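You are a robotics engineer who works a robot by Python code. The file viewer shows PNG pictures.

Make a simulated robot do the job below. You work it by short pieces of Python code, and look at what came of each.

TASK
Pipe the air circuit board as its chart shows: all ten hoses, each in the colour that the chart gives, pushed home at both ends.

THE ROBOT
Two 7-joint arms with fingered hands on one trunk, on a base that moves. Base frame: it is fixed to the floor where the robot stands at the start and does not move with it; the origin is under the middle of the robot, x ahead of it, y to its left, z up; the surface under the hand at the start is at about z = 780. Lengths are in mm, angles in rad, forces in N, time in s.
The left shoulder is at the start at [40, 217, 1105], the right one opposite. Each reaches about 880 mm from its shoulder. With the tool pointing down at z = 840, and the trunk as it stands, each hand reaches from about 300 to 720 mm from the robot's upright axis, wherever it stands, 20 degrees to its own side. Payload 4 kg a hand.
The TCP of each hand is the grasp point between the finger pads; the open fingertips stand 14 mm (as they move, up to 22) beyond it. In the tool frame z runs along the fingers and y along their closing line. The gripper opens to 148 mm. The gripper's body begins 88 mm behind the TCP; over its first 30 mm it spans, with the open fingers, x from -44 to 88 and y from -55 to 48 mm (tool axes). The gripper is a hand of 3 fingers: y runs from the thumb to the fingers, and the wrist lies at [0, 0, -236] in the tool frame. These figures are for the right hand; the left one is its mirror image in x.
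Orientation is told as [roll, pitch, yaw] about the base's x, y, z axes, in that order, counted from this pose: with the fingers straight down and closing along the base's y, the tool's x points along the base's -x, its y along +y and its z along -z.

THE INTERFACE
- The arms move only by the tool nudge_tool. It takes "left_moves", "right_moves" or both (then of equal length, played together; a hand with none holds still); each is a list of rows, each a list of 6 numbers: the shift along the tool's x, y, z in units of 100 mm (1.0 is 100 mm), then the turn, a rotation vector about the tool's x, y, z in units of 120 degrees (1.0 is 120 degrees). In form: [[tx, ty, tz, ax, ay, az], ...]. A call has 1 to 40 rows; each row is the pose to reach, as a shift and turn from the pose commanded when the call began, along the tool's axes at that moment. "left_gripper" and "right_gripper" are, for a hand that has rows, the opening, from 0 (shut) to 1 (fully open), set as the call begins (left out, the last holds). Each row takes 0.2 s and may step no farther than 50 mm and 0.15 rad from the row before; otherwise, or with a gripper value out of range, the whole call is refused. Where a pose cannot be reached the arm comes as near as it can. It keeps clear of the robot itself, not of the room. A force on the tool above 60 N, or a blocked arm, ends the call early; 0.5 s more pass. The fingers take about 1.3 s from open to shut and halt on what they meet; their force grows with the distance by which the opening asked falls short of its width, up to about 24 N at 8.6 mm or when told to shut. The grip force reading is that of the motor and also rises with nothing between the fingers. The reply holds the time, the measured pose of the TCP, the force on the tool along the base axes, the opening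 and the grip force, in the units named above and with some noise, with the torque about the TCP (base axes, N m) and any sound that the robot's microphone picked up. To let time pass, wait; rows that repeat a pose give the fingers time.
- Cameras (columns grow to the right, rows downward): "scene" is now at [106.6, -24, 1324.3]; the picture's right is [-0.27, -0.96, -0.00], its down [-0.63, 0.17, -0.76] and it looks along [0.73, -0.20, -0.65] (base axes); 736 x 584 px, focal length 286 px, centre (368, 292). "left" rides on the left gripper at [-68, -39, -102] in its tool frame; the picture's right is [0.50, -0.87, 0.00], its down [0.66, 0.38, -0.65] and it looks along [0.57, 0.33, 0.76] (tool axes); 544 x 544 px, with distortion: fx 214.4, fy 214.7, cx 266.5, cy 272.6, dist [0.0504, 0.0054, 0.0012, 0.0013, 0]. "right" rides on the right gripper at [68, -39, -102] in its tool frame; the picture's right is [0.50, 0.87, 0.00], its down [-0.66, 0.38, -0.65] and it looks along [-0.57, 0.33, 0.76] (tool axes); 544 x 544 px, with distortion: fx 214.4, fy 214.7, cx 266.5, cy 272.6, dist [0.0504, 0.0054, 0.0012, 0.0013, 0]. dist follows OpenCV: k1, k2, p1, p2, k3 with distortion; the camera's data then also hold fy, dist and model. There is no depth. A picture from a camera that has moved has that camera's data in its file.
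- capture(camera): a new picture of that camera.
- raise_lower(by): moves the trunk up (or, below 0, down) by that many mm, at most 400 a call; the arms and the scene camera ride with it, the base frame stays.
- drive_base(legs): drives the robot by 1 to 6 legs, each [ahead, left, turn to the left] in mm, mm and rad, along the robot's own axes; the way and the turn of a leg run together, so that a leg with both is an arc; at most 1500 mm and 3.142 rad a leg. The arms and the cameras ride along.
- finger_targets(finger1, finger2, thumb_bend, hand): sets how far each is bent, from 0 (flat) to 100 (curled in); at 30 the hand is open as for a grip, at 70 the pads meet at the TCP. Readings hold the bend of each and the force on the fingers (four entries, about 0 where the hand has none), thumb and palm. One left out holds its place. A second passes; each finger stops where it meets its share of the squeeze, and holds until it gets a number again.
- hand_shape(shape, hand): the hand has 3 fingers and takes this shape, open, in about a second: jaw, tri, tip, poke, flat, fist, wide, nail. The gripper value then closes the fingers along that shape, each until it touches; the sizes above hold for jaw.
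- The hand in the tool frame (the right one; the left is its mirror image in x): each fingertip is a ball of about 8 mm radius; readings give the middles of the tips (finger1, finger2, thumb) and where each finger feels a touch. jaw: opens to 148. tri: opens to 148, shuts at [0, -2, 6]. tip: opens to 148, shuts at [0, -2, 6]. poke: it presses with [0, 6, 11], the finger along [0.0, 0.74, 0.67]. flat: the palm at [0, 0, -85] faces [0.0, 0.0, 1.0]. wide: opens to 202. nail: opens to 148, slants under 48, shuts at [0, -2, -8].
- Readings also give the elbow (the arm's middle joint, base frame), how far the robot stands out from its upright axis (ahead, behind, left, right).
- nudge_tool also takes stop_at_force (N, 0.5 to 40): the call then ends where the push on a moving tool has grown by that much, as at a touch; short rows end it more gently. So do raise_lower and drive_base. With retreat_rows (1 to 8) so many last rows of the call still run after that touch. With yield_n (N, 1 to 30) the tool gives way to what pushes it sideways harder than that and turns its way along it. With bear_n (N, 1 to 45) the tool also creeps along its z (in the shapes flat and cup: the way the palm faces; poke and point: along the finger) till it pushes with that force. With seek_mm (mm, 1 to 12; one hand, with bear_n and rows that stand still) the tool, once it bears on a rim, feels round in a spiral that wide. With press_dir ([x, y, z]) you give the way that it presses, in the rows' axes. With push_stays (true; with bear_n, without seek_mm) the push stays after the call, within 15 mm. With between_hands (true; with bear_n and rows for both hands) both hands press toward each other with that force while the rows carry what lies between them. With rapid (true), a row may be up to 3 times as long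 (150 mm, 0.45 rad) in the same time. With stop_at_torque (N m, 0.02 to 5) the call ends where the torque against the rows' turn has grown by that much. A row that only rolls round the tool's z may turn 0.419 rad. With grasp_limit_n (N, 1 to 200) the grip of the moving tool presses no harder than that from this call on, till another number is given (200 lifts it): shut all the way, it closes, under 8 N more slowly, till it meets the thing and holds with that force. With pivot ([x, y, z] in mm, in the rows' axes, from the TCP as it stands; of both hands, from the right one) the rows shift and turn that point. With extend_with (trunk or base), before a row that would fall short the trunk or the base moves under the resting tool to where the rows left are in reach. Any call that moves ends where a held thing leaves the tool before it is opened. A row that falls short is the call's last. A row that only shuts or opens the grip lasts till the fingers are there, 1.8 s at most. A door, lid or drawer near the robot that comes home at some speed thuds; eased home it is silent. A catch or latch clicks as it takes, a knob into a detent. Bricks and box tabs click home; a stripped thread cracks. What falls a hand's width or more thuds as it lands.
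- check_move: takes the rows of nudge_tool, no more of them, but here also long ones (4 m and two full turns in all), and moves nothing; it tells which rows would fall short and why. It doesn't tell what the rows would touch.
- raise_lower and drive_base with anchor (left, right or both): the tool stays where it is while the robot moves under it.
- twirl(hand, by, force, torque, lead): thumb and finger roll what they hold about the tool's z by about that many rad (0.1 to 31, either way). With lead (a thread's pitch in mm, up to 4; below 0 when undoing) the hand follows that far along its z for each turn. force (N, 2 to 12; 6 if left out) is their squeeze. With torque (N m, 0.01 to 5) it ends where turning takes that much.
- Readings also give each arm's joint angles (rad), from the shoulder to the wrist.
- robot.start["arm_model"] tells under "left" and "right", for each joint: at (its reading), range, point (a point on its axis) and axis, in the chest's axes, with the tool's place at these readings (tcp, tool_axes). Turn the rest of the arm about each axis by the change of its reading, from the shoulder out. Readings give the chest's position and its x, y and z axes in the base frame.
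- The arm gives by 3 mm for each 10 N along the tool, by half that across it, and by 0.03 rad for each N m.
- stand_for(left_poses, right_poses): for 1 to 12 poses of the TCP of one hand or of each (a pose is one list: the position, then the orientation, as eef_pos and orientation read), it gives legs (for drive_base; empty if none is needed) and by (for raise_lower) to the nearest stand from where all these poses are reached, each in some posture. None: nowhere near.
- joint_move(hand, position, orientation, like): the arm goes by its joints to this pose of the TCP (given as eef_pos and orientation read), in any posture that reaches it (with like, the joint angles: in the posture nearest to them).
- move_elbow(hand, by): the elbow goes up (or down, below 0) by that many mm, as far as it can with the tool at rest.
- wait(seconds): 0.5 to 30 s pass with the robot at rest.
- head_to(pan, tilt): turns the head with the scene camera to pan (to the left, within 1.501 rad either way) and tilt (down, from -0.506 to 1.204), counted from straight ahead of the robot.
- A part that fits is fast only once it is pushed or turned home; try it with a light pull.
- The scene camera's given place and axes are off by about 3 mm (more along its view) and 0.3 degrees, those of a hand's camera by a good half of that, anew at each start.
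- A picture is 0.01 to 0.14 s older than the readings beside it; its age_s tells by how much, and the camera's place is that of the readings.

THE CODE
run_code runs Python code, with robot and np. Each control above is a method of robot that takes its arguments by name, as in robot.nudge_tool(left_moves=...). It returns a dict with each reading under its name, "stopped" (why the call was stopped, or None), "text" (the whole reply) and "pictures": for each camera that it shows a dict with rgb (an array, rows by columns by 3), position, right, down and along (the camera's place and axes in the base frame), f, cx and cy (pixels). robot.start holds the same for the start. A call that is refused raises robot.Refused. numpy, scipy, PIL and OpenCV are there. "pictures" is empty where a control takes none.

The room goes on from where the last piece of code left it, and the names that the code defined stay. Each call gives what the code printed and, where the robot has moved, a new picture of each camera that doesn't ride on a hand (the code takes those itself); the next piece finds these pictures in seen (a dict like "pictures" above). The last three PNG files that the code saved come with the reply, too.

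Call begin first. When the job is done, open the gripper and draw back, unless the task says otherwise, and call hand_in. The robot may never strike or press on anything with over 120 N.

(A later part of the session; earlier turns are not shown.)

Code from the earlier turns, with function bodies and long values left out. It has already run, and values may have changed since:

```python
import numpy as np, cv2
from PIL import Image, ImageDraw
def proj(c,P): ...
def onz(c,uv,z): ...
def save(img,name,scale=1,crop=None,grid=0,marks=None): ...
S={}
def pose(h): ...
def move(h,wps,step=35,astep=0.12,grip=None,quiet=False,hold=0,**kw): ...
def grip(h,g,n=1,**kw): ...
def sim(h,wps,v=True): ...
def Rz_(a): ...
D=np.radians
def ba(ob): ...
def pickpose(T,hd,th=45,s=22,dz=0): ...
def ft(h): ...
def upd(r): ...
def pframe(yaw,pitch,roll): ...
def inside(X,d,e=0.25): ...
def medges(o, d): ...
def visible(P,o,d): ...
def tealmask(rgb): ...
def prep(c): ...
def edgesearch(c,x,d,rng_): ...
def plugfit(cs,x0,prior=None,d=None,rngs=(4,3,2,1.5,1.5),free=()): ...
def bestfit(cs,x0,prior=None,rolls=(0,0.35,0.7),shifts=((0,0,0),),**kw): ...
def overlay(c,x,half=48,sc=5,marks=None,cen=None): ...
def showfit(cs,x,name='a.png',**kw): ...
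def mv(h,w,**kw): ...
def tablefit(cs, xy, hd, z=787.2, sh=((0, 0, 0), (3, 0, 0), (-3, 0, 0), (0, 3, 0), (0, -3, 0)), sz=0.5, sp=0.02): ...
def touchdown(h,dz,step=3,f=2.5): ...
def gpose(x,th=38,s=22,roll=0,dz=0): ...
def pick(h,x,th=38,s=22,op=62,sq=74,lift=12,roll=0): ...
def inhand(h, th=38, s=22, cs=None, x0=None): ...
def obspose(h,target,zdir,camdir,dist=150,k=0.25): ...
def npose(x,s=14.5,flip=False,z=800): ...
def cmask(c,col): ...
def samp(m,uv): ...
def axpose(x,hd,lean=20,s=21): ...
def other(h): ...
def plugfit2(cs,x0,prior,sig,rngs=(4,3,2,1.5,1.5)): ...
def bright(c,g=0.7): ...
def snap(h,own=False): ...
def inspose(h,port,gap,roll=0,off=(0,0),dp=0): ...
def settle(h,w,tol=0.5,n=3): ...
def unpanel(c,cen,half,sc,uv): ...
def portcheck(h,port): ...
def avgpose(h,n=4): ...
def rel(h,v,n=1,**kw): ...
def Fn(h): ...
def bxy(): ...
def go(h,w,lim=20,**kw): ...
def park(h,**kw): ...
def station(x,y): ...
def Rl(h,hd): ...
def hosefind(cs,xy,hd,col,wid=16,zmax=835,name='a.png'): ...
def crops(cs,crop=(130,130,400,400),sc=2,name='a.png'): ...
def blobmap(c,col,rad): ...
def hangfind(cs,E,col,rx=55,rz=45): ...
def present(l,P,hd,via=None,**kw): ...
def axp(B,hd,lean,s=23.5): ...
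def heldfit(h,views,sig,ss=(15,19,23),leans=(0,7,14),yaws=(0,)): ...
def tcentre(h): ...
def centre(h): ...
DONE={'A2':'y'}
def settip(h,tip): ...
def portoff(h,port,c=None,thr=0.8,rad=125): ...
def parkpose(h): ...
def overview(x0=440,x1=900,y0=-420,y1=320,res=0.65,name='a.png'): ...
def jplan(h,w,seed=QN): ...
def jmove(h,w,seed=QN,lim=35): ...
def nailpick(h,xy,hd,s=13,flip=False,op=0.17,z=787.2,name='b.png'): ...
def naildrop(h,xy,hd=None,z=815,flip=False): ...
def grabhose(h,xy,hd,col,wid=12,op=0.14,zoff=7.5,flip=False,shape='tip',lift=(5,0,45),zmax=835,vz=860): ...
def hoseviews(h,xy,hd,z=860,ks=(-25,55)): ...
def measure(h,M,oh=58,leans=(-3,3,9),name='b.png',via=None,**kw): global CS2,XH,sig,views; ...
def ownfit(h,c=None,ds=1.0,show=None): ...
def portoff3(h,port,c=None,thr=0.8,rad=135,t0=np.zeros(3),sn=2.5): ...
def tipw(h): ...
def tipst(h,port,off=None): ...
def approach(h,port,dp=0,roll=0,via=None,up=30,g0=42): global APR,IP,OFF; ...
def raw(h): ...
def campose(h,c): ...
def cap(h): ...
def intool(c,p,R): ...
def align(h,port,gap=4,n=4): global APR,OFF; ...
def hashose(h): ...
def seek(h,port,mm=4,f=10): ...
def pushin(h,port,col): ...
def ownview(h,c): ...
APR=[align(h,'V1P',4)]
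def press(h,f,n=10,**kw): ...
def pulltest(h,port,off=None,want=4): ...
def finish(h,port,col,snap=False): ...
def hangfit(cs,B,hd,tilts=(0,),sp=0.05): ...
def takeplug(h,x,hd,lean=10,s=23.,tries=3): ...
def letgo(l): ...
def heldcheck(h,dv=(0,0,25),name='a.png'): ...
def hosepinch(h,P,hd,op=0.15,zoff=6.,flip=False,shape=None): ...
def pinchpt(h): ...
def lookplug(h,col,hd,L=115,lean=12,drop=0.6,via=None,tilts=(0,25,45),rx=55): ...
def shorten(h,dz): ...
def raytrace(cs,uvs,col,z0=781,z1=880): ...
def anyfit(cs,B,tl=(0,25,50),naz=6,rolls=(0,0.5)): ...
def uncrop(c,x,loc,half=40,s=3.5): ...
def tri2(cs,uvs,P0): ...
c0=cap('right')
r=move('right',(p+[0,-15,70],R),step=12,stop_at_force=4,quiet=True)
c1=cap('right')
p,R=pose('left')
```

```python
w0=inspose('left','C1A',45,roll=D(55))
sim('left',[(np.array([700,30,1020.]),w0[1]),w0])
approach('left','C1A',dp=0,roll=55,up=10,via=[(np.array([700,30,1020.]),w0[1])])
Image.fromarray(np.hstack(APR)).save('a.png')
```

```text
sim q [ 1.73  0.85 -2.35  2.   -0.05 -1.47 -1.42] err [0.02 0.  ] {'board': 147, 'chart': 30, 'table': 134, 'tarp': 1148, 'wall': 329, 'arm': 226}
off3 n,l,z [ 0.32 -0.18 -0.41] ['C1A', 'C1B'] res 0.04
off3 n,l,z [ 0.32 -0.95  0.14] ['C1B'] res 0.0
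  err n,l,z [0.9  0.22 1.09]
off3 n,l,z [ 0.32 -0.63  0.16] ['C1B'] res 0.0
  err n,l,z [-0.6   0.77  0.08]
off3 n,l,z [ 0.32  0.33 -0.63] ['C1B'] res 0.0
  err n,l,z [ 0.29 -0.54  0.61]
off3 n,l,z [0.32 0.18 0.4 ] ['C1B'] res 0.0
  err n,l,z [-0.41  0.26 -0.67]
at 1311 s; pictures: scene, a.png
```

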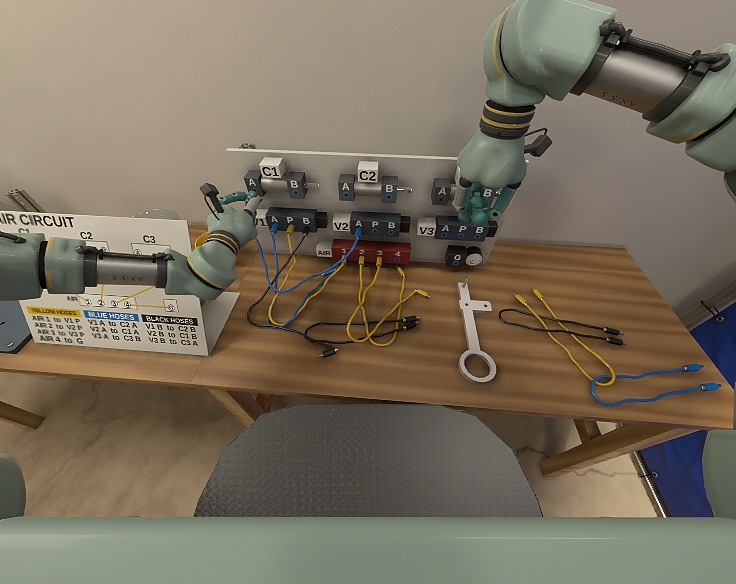

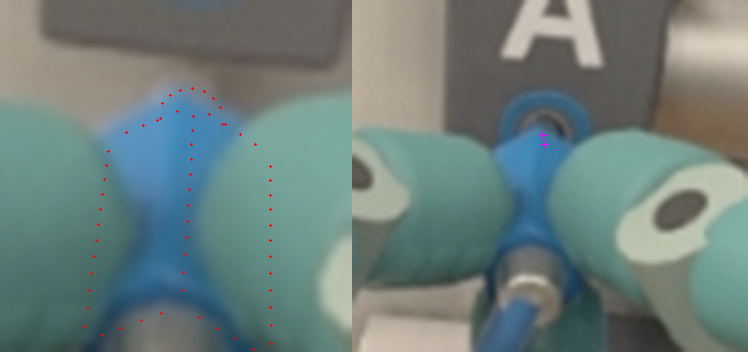

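```python
ok=pushin('left','C1A','b'); print(ok,DONE)
```

```text
tip depth 6.8 lat -0.4 z -1.4 F [-1.4 -0.4 -0.6]
press 19 heard: snap tip depth 11.5 lat -0.7 z -2.0 F [-13.1  -0.1  -0.7]
press 21  tip depth 11.6 lat -0.6 z -2.0 F [-20.5   0.2  -0. ]
tip depth 11.8 lat -0.4 z -1.6 F [ 3.6  0.1 -1.6]
pull ok True
True {'A2': 'y', 'A1': 'y', 'V1A': 'b', 'V1P': 'y', 'V1B': 'k', 'A3': 'y', 'V2A': 'b', 'C1A': 'b'}
at 1333 s; pictures: scene, a.png
```

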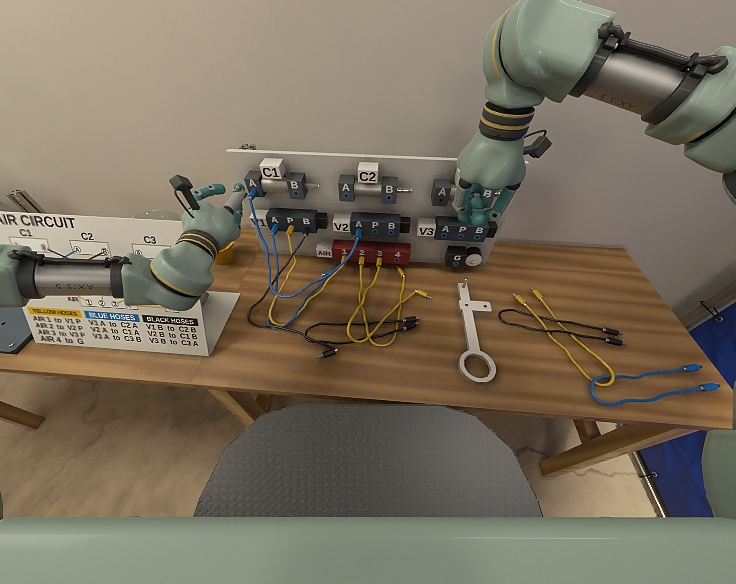

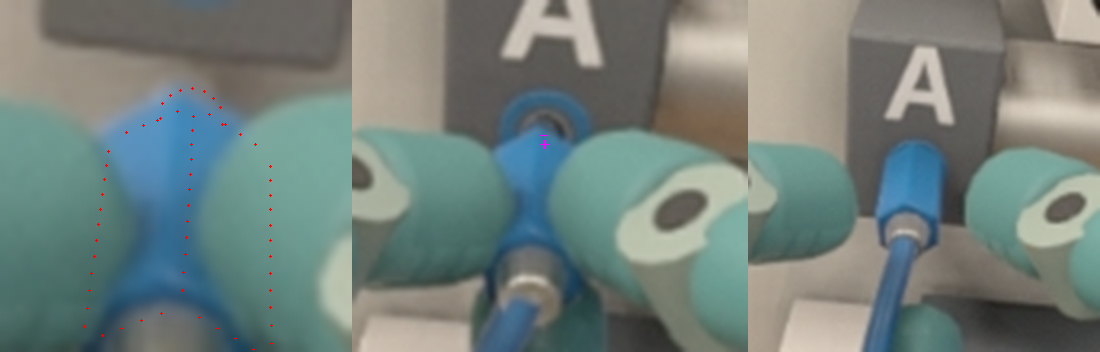

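```python
p,R=pose('left')
go('left',[(p+[-30,-40,50],R),parkpose('left')])
overview(520,880,-130,300,res=0.45,name='a.png')
save(bright(cap('scene')),'b.png',5,(230,170,430,370))
```

```text
at 1339 s; pictures: scene, a.png, b.png
```

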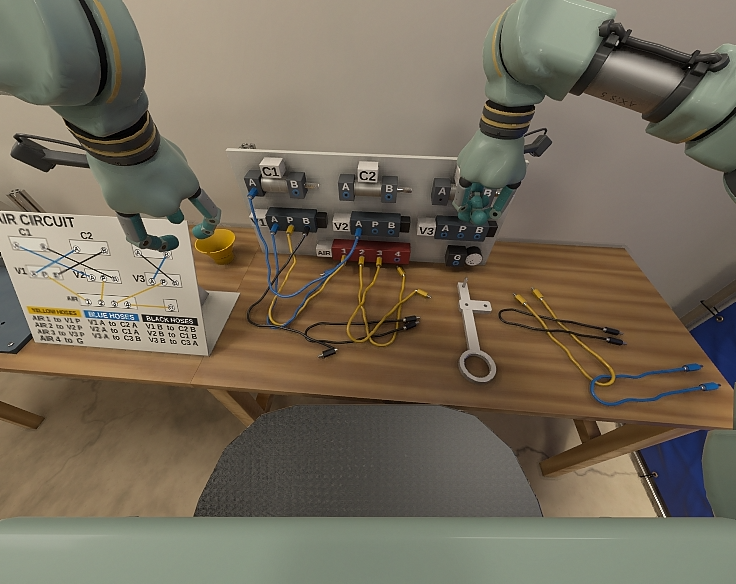

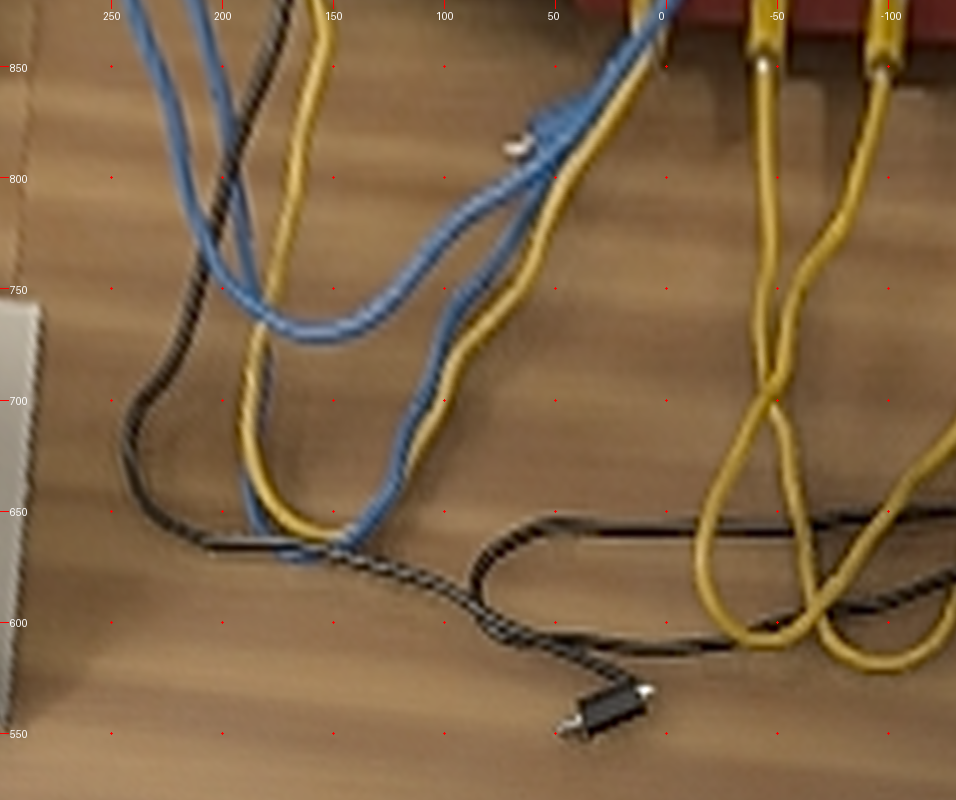

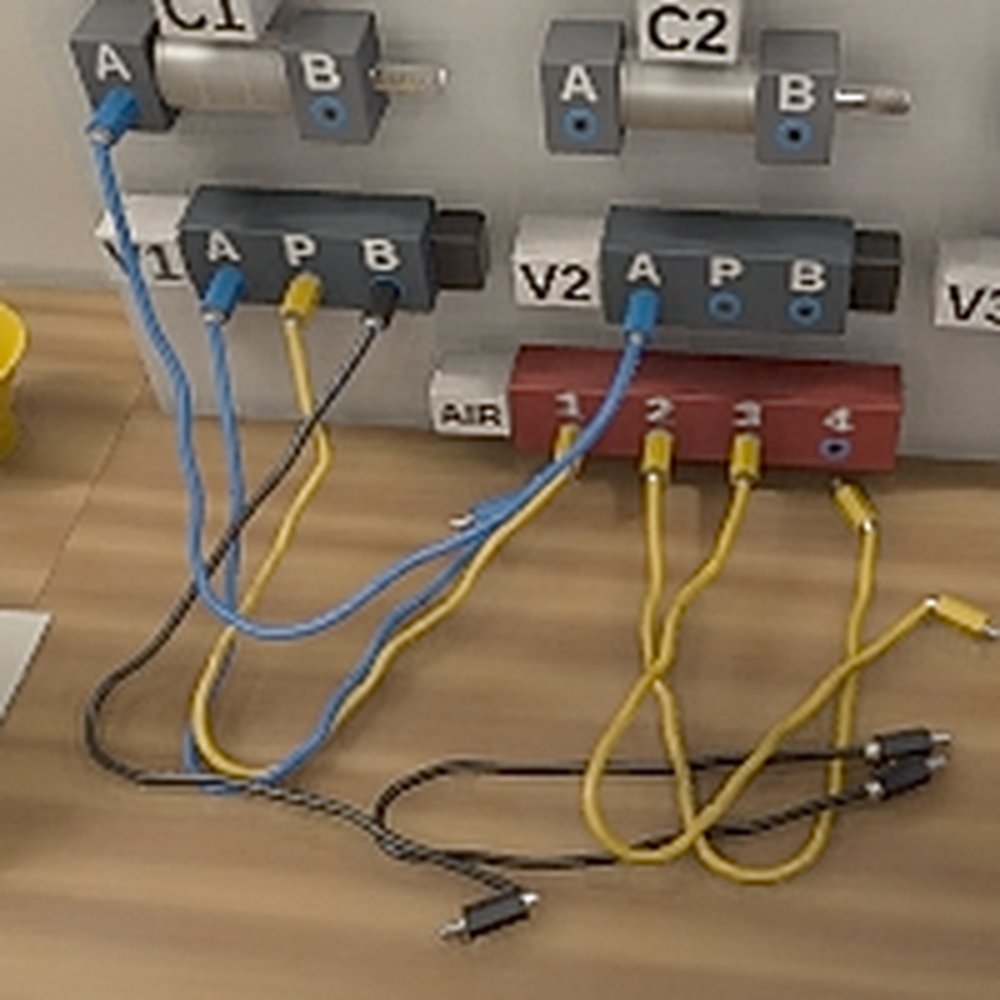

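```python
upd(robot.hand_shape(shape='tip',hand='left')) if S['left_shape']!='tip' else None
cs=hoseviews('left',(665,125),D(-60),z=925,ks=(-15,60))
Image.fromarray(np.hstack([np.array(save(bright(c,0.8),None,1.5,(80,40,440,400))) for c in cs])).save('a.png')
print([c['position'] for c in cs])
```

```text
[array([ 690.67,  190.71, 1025.78]), array([ 624.06,  151.5 , 1028.78])]
at 1343 s; pictures: scene, a.png
```

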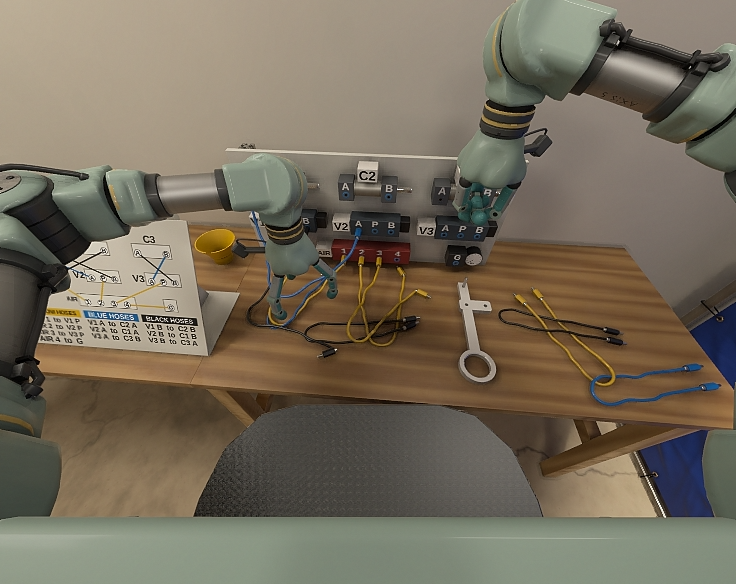

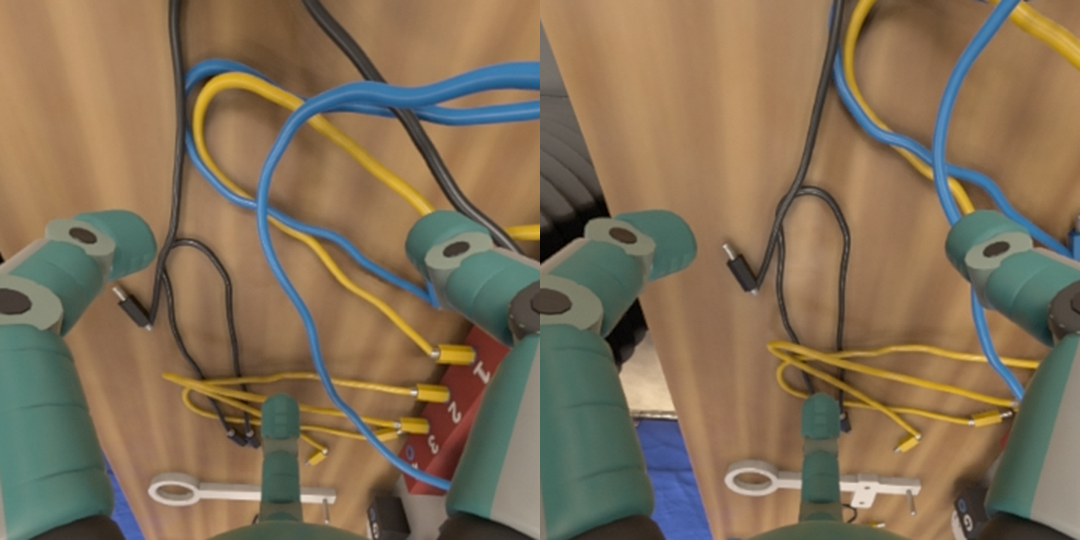

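```python
f2=lambda L:[(80+x/1.5,40+y/1.5) for x,y in L]
print('free blue'); raytrace(cs,f2([(190,150),(205,175),(235,198),(280,218),(310,231),(340,243),(365,264),(400,285)]),'b',781,815)
print('yellow'); raytrace(cs,f2([(200,140),(220,177),(300,236),(325,258),(345,285),(380,305)]),'y',781,830)
print('new blue'); raytrace(cs,f2([(450,90),(400,97),(340,97),(295,120),(268,170),(264,230),(280,275),(308,320),(322,370)]),'b',815,950)
```

```text
free blue
[207. 140.] [[633.5, 148.4, 788.5]]
[217. 157.] [[641.0, 135.1, 790.5]]
[237. 172.] [[658.9, 120.6, 788.0]]
[267. 185.] [[690.0, 111.6, 800.5]]
[287. 194.] [[711.7, 99.9, 793.5]]
[307. 202.] [[733.9, 92.1, 796.5]]
[323. 216.] [[755.8, 73.9, 793.5]]
[347. 230.] [[786.8, 55.8, 794.5]]
yellow
[213. 133.] [[640.6, 153.5, 787.8]]
[227. 158.] [[650.3, 133.5, 788.2]]
[280. 197.] []
[297. 212.] [[724.2, 79.8, 795.0]]
[310. 230.] []
[333. 243.] []
new blue
[380. 100.] [[774.7, 176.5, 815.0]]
[347. 105.] [[750.5, 174.7, 816.0]]
[307. 105.] [[718.4, 176.5, 830.8]]
[277. 120.] [[696.6, 171.2, 856.5]]
[259. 153.] [[684.2, 150.4, 845.5], [686.4, 163.6, 904.8]]
[256. 193.] [[680.8, 118.3, 838.8], [686.4, 159.7, 945.8]]
[267. 223.] [[690.1, 97.8, 854.2], [690.2, 115.8, 887.5]]
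[285. 253.] [[702.7, 105.2, 909.0]]
[295. 287.] [[717.6, 39.7, 875.2]]
at 1343 s; pictures: none, as the robot has not moved
```

```python
R=Rl('left',D(-38))
go('left',[(np.array([738,92,925.]),R)],grip=0.3); go('left',(np.array([740,90,850.]),R),step=12); upd(robot.wait(seconds=0.5)); c3=cap('left')
P,hh=hosefind([cs[0],cs[1],c3],(738,89),D(-36),'b',wid=8,zmax=806,name=None)
d=np.array([np.cos(hh),np.sin(hh),0])
save(bright(c3,0.8),'a.png',2.2,(80,40,440,400),marks=proj(c3,[P,P+12*d,P-12*d]))
```

```text
hose [738.15  89.2  791.  ] hd -36 slope -0.15 score 0.1
at 1347 s; pictures: scene, a.png
```

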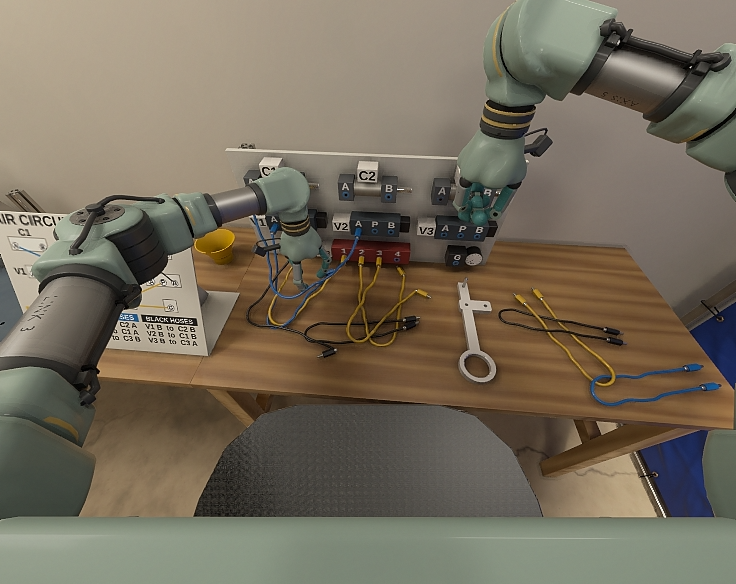

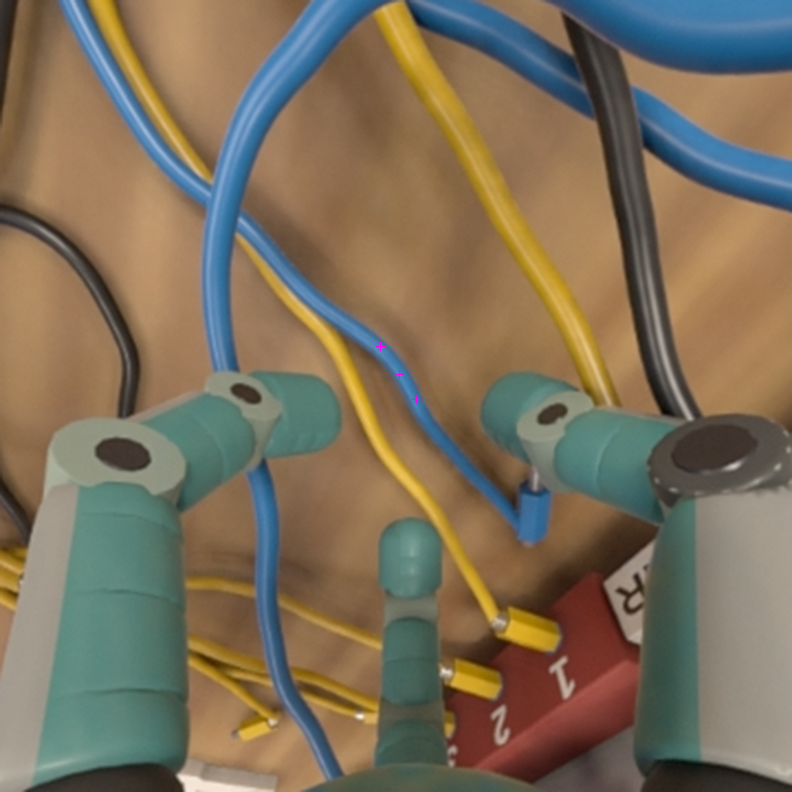

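```python
P=np.array([740.5,87.7,791.5])
hosepinch('left',P,D(-38),op=0.13,zoff=7.5,shape='tip')
c0=cap('left')
p,R=pose('left'); go('left',(p+[-8,8,25],R),step=10); upd(robot.wait(seconds=0.5)); print(S['left_ft_force'])
Image.fromarray(np.hstack([np.array(save(bright(c,0.8),None,1.5,(80,40,440,400))) for c in (c0,cap('left'))])).save('a.png')
```

```text
tip down [ 1.75 -0.54  0.8 ]
w 0.3 15.0 [[-3.8, 3.2, 6.3], [5.2, 3.6, 7.5], [-0.1, -4.3, 5.7]]
[0.1, 0.1, 0.1]
at 1357 s; pictures: scene, a.png
```

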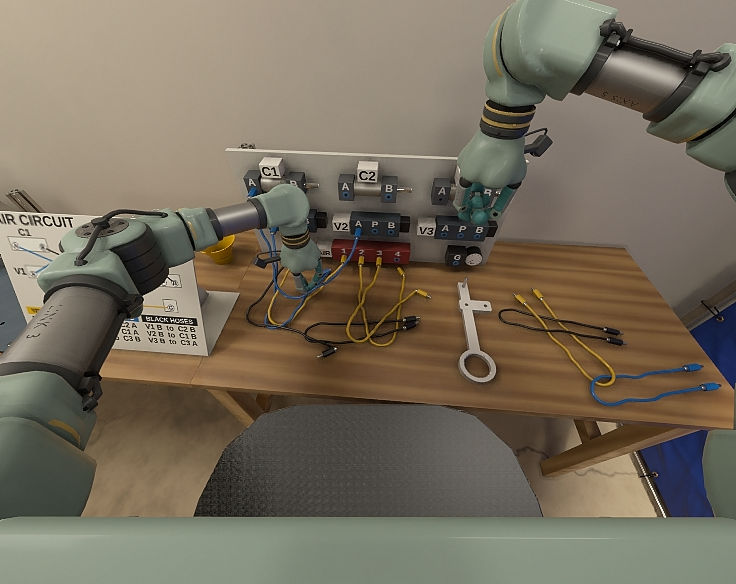

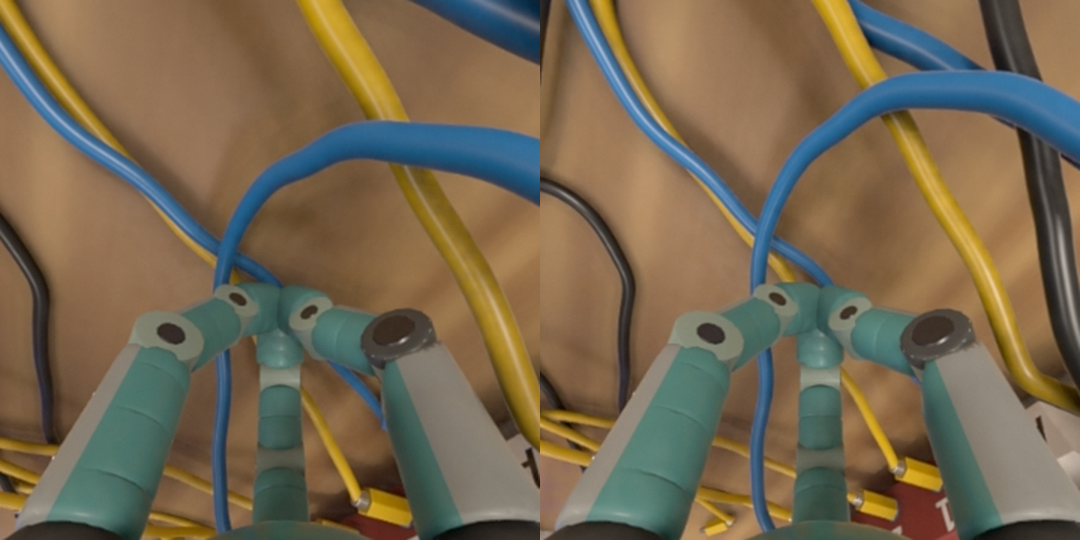

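```python
R=Rl('left',D(-38))
go('left',(np.array([745,95,845.]),R),grip=0.35); upd(robot.wait(seconds=0.7)); ca=cap('left')
go('left',(np.array([748,130,850.]),Rl('left',D(-60)))); upd(robot.wait(seconds=0.7)); cb=cap('left')
P,hh=hosefind([ca,cb],(742,86),D(-38),'b',wid=12,zmax=806,name=None)
Py,hy=hosefind([ca,cb],(732,72),D(-38),'y',wid=14,zmax=815,name=None)
d=np.array([np.cos(hh),np.sin(hh),0])
Image.fromarray(np.hstack([np.array(save(bright(c,0.8),None,1.5,(80,40,440,400),marks=proj(c,[P,P+12*d,P-12*d,Py]))) for c in (ca,cb)])).save('a.png')
```

```text
hose [743.39  87.77 783.  ] hd -28 slope -0.3 score 0.03
hose [732.62  72.79 783.  ] hd -58 slope 0.3 score 0.09
at 1363 s; pictures: scene, a.png
```

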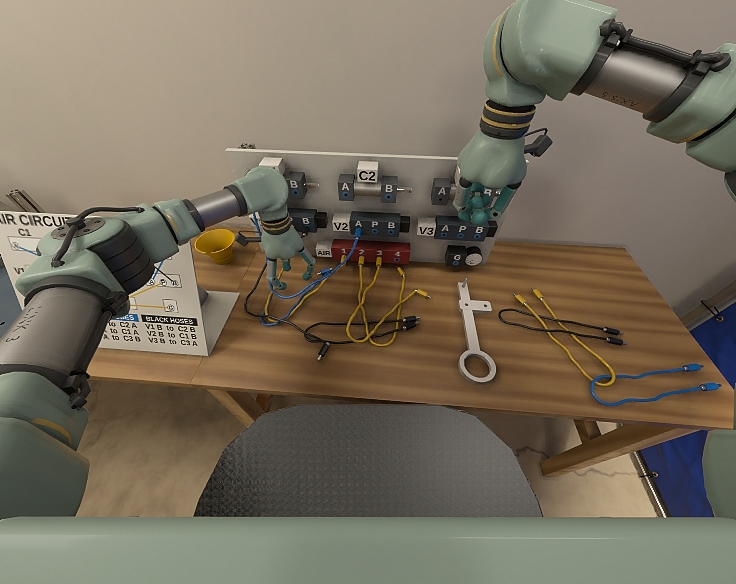

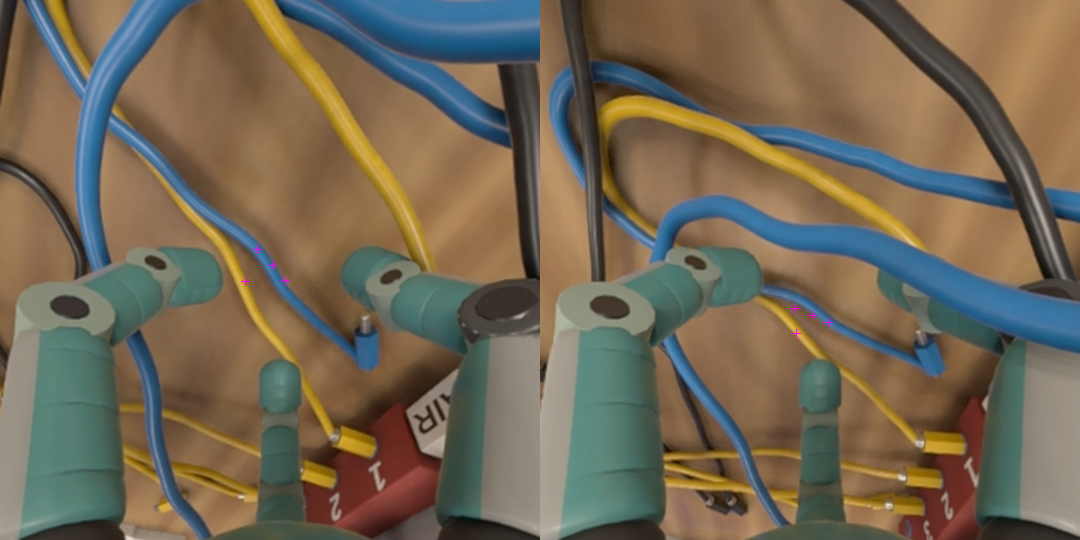

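```python
print('free blue'); raytrace([ca,cb],f2([(190,192),(220,218),(255,247),(275,275),(300,307),(330,335)]),'b',760,815)
print('yellow'); raytrace([ca,cb],f2([(230,255),(245,290),(262,322),(290,355),(315,405)]),'y',760,830)
print(ca['position'],cb['position'])
```

```text
free blue
[207. 168.] []
[227. 185.] []
[250. 205.] [[733.2, 85.3, 763.0]]
[263. 223.] [[750.5, 74.1, 766.0]]
[280. 245.] [[774.0, 59.8, 768.8]]
[300. 263.] [[801.5, 49.2, 773.5]]
yellow
[233. 210.] [[720.7, 76.8, 767.0]]
[243. 233.] [[735.9, 59.4, 770.2]]
[255. 255.] [[753.9, 41.2, 772.2]]
[273. 277.] [[775.6, 37.6, 793.0]]
[290. 310.] [[803.4, 14.8, 808.8]]
[716.8  166.45 948.88] [747.86 209.01 953.77]
at 1363 s; pictures: none, as the robot has not moved
```

```python
R=Rl('left',D(-38))
go('left',(np.array([748,95,845.]),R),grip=0.35); upd(robot.wait(seconds=0.7))
go('left',(np.array([738,62,845.]),R)); upd(robot.wait(seconds=0.7)); cb=cap('left')
go('left',(np.array([752,92,845.]),R)); upd(robot.wait(seconds=0.7)); ca=cap('left')
P,hh=hosefind([ca,cb],(745,83),D(-38),'b',wid=12,zmax=806,name=None)
Py,hy=hosefind([ca,cb],(735,69),D(-45),'y',wid=14,zmax=815,name=None)
d=np.array([np.cos(hh),np.sin(hh),0])
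Image.fromarray(np.hstack([np.array(save(bright(c,0.8),None,1.5,(80,40,440,400),marks=proj(c,[P,P+12*d,P-12*d,Py]))) for c in (ca,cb)])).save('a.png')
```

```text
hose [752.39  92.46 783.  ] hd -48 slope -0.3 score 0.12
hose [743.13  77.13 792.  ] hd -55 slope -0.15 score 0.39
at 1368 s; pictures: scene, a.png
```

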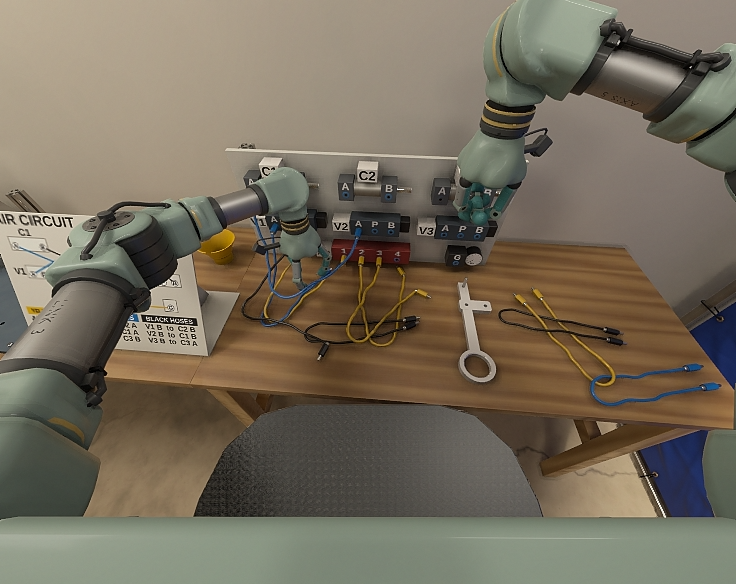

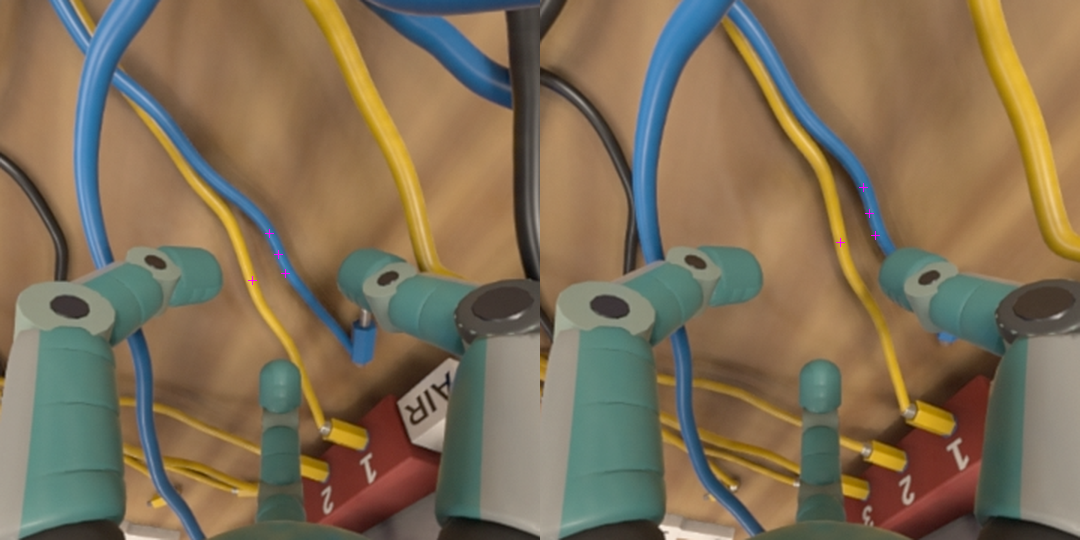

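```python
print('joint',onz(ca,f2([(360,362)])[0],787))
P=np.array([752.4,92.5,783.])
hosepinch('left',P,D(-46),op=0.13,shape='nail')
c0=cap('left')
p,R=pose('left'); go('left',(p+[-6,6,25],R),step=8); upd(robot.wait(seconds=0.5)); print(S['left_ft_force'],S['left_gripper_width'])
Image.fromarray(np.hstack([np.array(save(bright(c,0.8),None,1.5,(80,40,440,400))) for c in (c0,cap('left'))])).save('a.png')
```

```text
joint [833.84  41.24 787.  ]
nail down [0.76 0.58 2.6 ]
w 3.4 11.9 [[-4.6, 3.8, -10.1], [5.4, 3.4, -9.8], [-0.7, -12.6, -7.6]]
[0.3, -0.7, 0.2] 1.1
at 1380 s; pictures: scene, a.png
```

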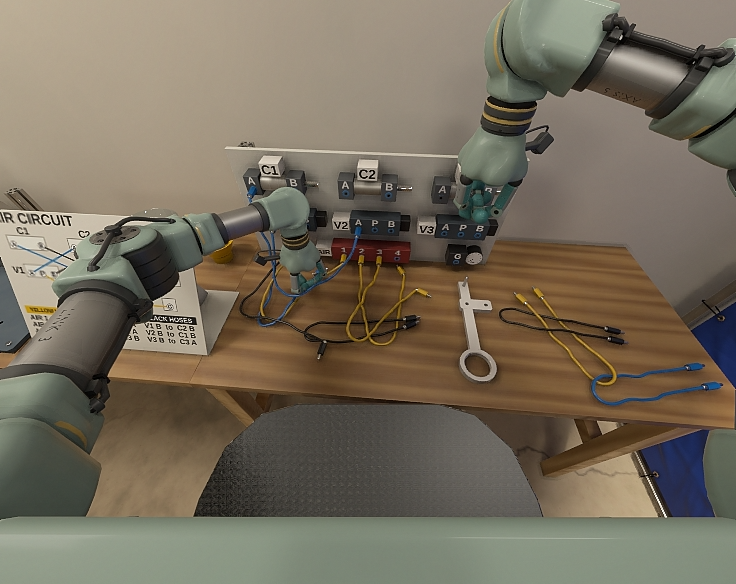

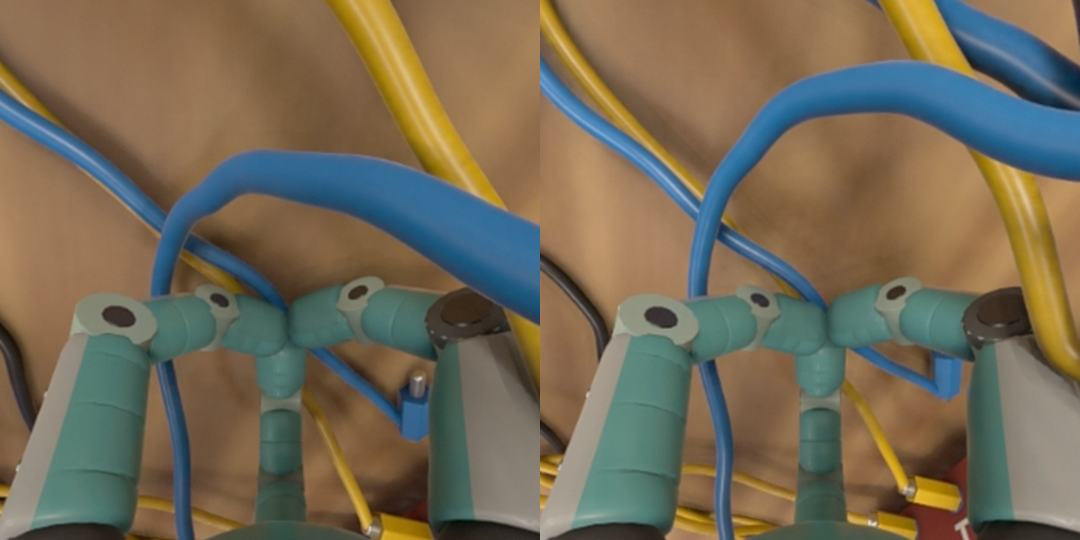

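```python
p,R=pose('left'); go('left',(np.array([735,100,870.]),Rl('left',D(-55))),step=10); upd(robot.wait(seconds=0.5)); print(S['left_ft_force'],S['left_gripper_width']); c0=cap('left'); s0=cap('scene')
go('left',(np.array([715,100,935.]),Rl('left',D(-75))),step=10); upd(robot.wait(seconds=0.5)); print(S['left_ft_force'],S['left_gripper_width'])
Image.fromarray(np.hstack([np.array(save(bright(c,0.8),None,1)) for c in (c0,cap('left'))])).save('a.png')
save(bright(cap('scene')),'b.png',4,(210,170,410,370))
```

```text
[0.5, 0.2, -1.3] 0.0
left p [716.   97.2 929.4] o [0.006, 0.003, 1.857] F [0.2, -0.5, -0.5] w 0.0 gf 12.2 | left joints allow a turn about the tool's z of: [2.094, -4.887] | stopped in row 7 (left hand): the held thing left the tool; the commanded pose is now the measured one
left p [716.   97.2 929.4] o [0.006, 0.003, 1.857] F [0.2, -0.5, -0.5] w 0.0 gf 12.2 | left joints allow a turn about the tool's z of: [2.094, -4.887] | stopped in row 7 (left hand): the held thing left the tool; the commanded pose is now the measured one
Traceback (most recent call last):
  File "code146", line 2, in <module>
    go('left',(np.array([715,100,935.]),Rl('left',D(-75))),step=10); upd(robot.wait(seconds=0.5)); print(S['left_ft_force'],S['left_gripper_width'])
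    ~~^^^^^^^^^^^^^^^^^^^^^^^^^^^^^^^^^^^^^^^^^^^^^^^^^^^^^^^^^^^^^
RuntimeError: fell short
at 1386 s; pictures: scene
```

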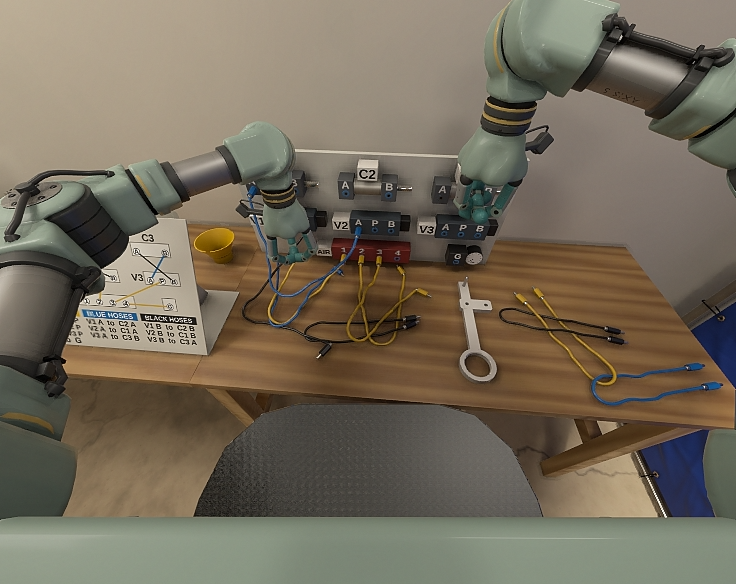

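```python
upd(robot.hand_shape(shape='tip',hand='left'))
go('left',(np.array([700,95,925.]),Rl('left',D(-50))),grip=0.7); upd(robot.wait(seconds=0.7)); ca=cap('left')
go('left',(np.array([665,45,925.]),Rl('left',D(-50)))); upd(robot.wait(seconds=0.7)); cb=cap('left')
Image.fromarray(np.hstack([np.array(save(bright(c,0.8),None,1.5,(80,40,440,400))) for c in (ca,cb)])).save('a.png')
save(bright(c0,0.8),'b.png',1.3)
```

```text
at 1392 s; pictures: scene, a.png, b.png
```

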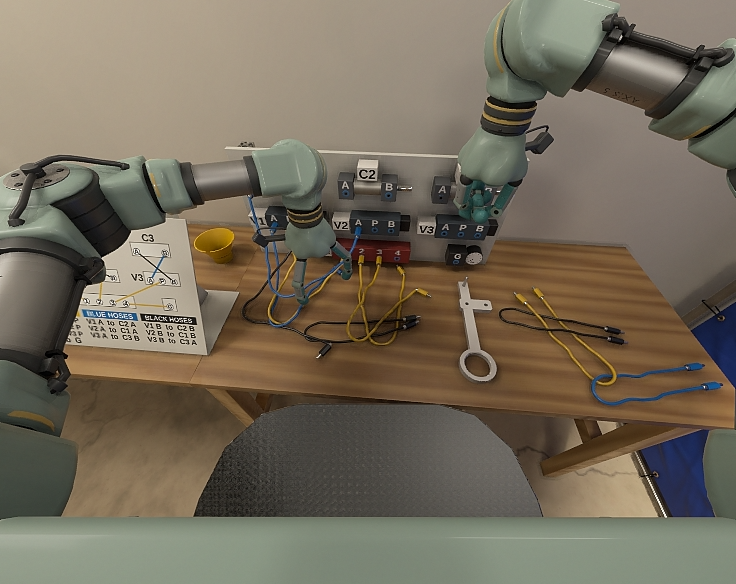

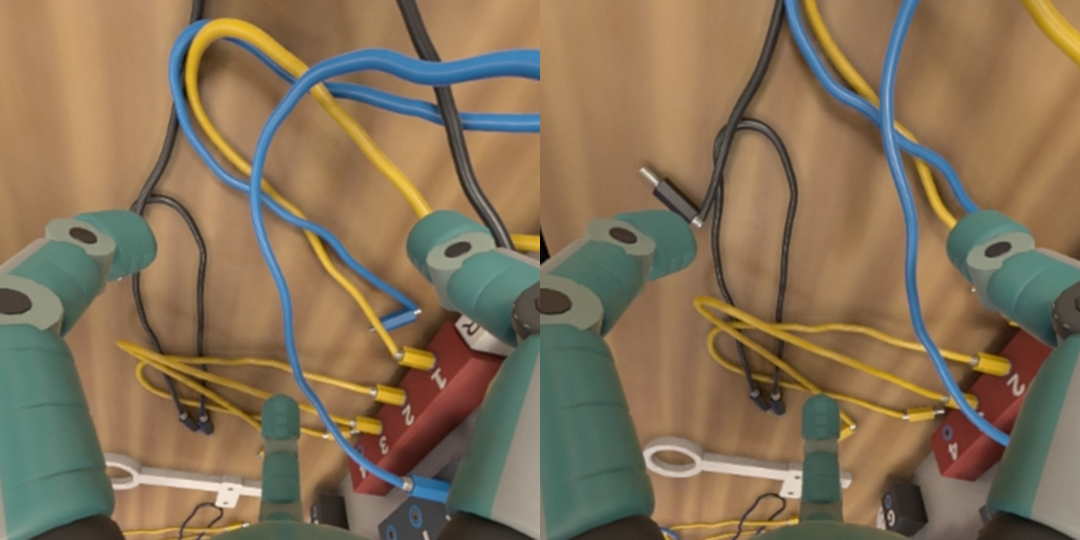

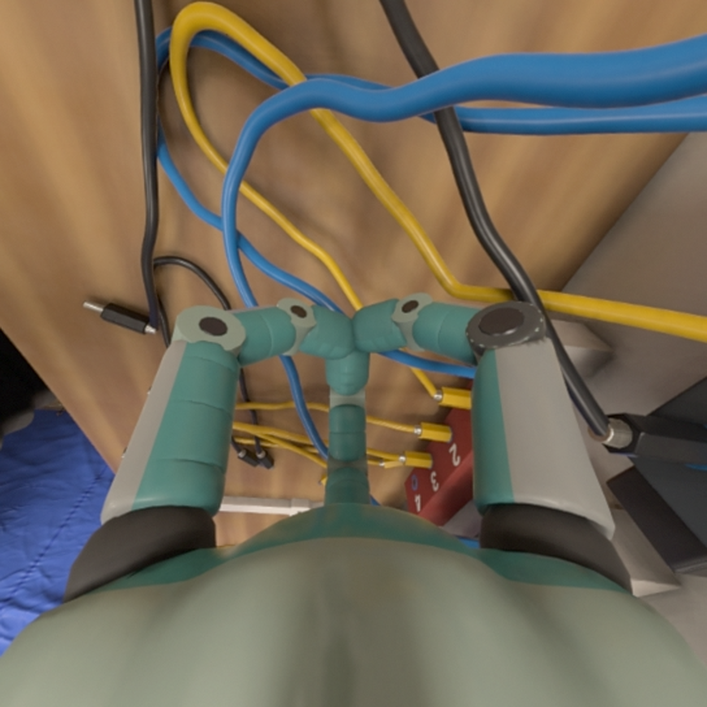

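```python
print('free blue'); raytrace([ca,cb],f2([(178,55),(177,90),(188,125),(205,155),(225,178),(275,205),(300,220),(328,237),(345,262),(380,286)]),'b',778,835)
print('yellow'); raytrace([ca,cb],f2([(193,70),(196,100),(212,135),(235,162),(285,200),(312,235),(330,268)]),'y',778,835)
print('new blue'); raytrace([ca,cb],f2([(295,95),(268,135),(257,180),(262,230),(280,275),(290,340)]),'b',825,950)
print('black'); raytrace([ca,cb],f2([(175,125),(165,160),(148,190)]),'k',778,835)
```

```text
free blue
[199.  77.] []
[198. 100.] [[630.9, 149.8, 788.2]]
[205. 123.] [[635.9, 134.4, 785.5]]
[217. 143.] [[647.0, 121.5, 789.8]]
[230. 159.] [[660.7, 112.0, 794.8]]
[263. 177.] [[695.7, 100.4, 791.8]]
[280. 187.] [[715.6, 92.1, 788.0]]
[299. 198.] [[737.3, 86.7, 796.8]]
[310. 215.] [[753.3, 73.5, 804.5]]
[333. 231.] []
yellow
[209.  87.] [[638.2, 159.2, 778.5]]
[211. 107.] [[640.9, 147.1, 785.5]]
[221. 130.] [[650.7, 132.3, 787.0]]
[237. 148.] [[666.0, 120.8, 788.8]]
[270. 173.] [[702.5, 102.8, 785.0]]
[288. 197.] [[726.8, 83.1, 788.5]]
[300. 219.] [[746.2, 62.1, 794.5]]
new blue
[277. 103.] []
[259. 130.] [[685.0, 148.0, 850.0]]
[251. 160.] [[682.1, 125.3, 836.0]]
[255. 193.] [[688.4, 99.6, 837.2], [688.2, 104.0, 848.2], [686.7, 141.0, 942.0]]
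[267. 223.] [[702.6, 80.2, 851.8], [698.5, 102.9, 894.0]]
[273. 267.] [[715.5, 44.2, 868.2]]
black
[197. 123.] [[628.8, 133.3, 788.2], [638.0, 140.1, 827.2]]
[190. 147.] [[621.0, 113.2, 786.5]]
[179. 167.] [[614.6, 99.4, 806.2]]
at 1392 s; pictures: none, as the robot has not moved
```

```python
R=Rl('left',D(-42))
go('left',[(np.array([750,75,925.]),R)],grip=0.33); go('left',(np.array([752,80,850.]),R),step=12); upd(robot.wait(seconds=0.7)); ca=cap('left')
go('left',(np.array([742,48,850.]),R)); upd(robot.wait(seconds=0.7)); cb=cap('left')
Py,hy=hosefind([ca,cb],(753,54),D(-42),'y',wid=14,zmax=820,name=None)
P,hh=hosefind([ca,cb],(755,75),D(-38),'b',wid=12,zmax=806,name=None)
d=np.array([np.cos(hy),np.sin(hy),0])
Image.fromarray(np.hstack([np.array(save(bright(c,0.8),None,1.5,(80,40,440,400),marks=proj(c,[P,Py+12*d,Py-12*d,Py]))) for c in (ca,cb)])).save('a.png')
```

```text
hose [757.18  58.64 805.  ] hd -32 slope 0.15 score 0.41
hose [755.  75. 798.] hd -38 slope -0.15 score 0.32
at 1398 s; pictures: scene, a.png
```

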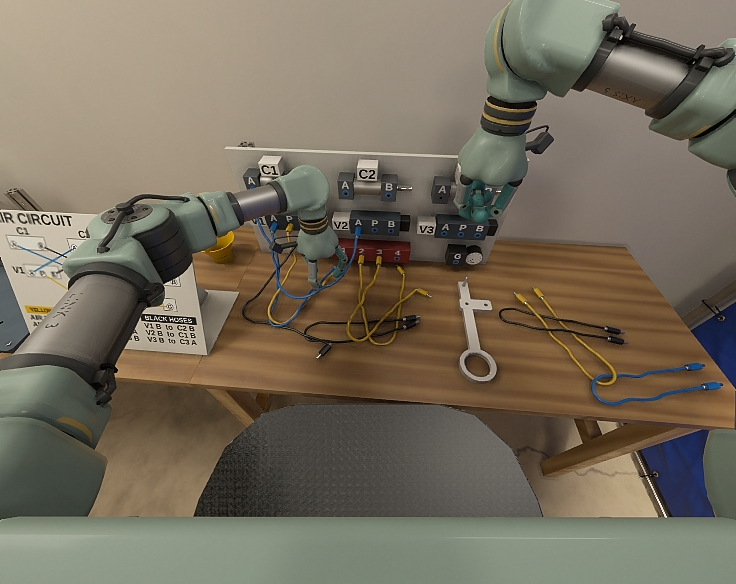

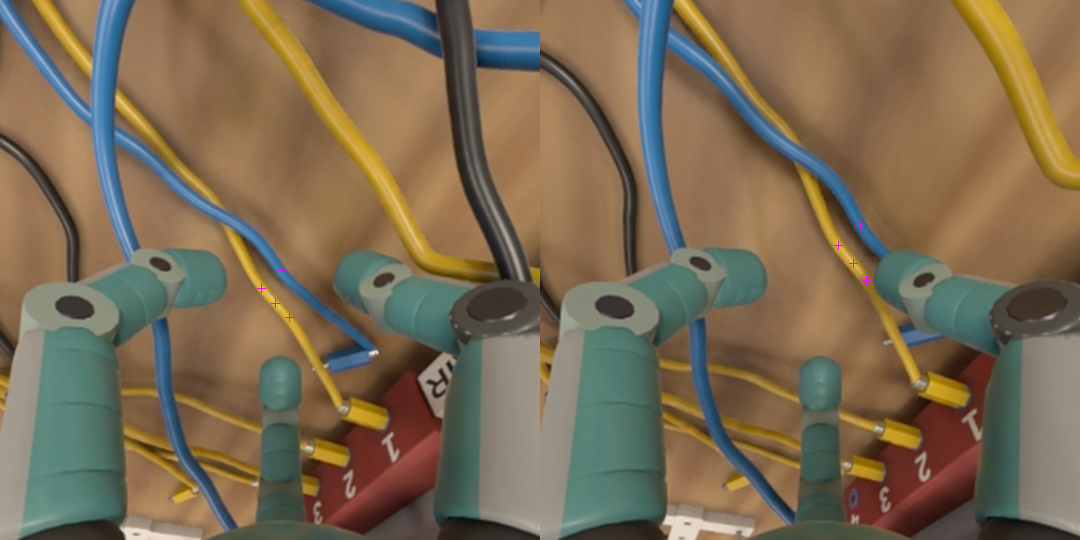

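```python
hosepinch('left',np.array([757.2,58.6,804.5]),D(-35),op=0.14,zoff=6.5,shape='tip')
c0=cap('left'); p,R=pose('left')
r=move('left',(np.array([743,-2,p[2]-3]),Rl('left',D(-20))),step=8,stop_at_force=5,quiet=True); upd(robot.wait(seconds=0.5)); print(S['left_ft_force'])
c1=cap('left')
Image.fromarray(np.hstack([np.array(save(bright(c,0.8),None,1)) for c in (c0,c1)])).save('a.png')
```

```text
tip down [-1.28 -0.94  0.4 ]
w 0.0 14.4 [[-4.4, 2.6, 5.4], [6.1, 4.2, 6.1], [0.5, -3.0, 6.1]]
[-0.5, 0.8, 0.4]
at 1410 s; pictures: scene, a.png
```

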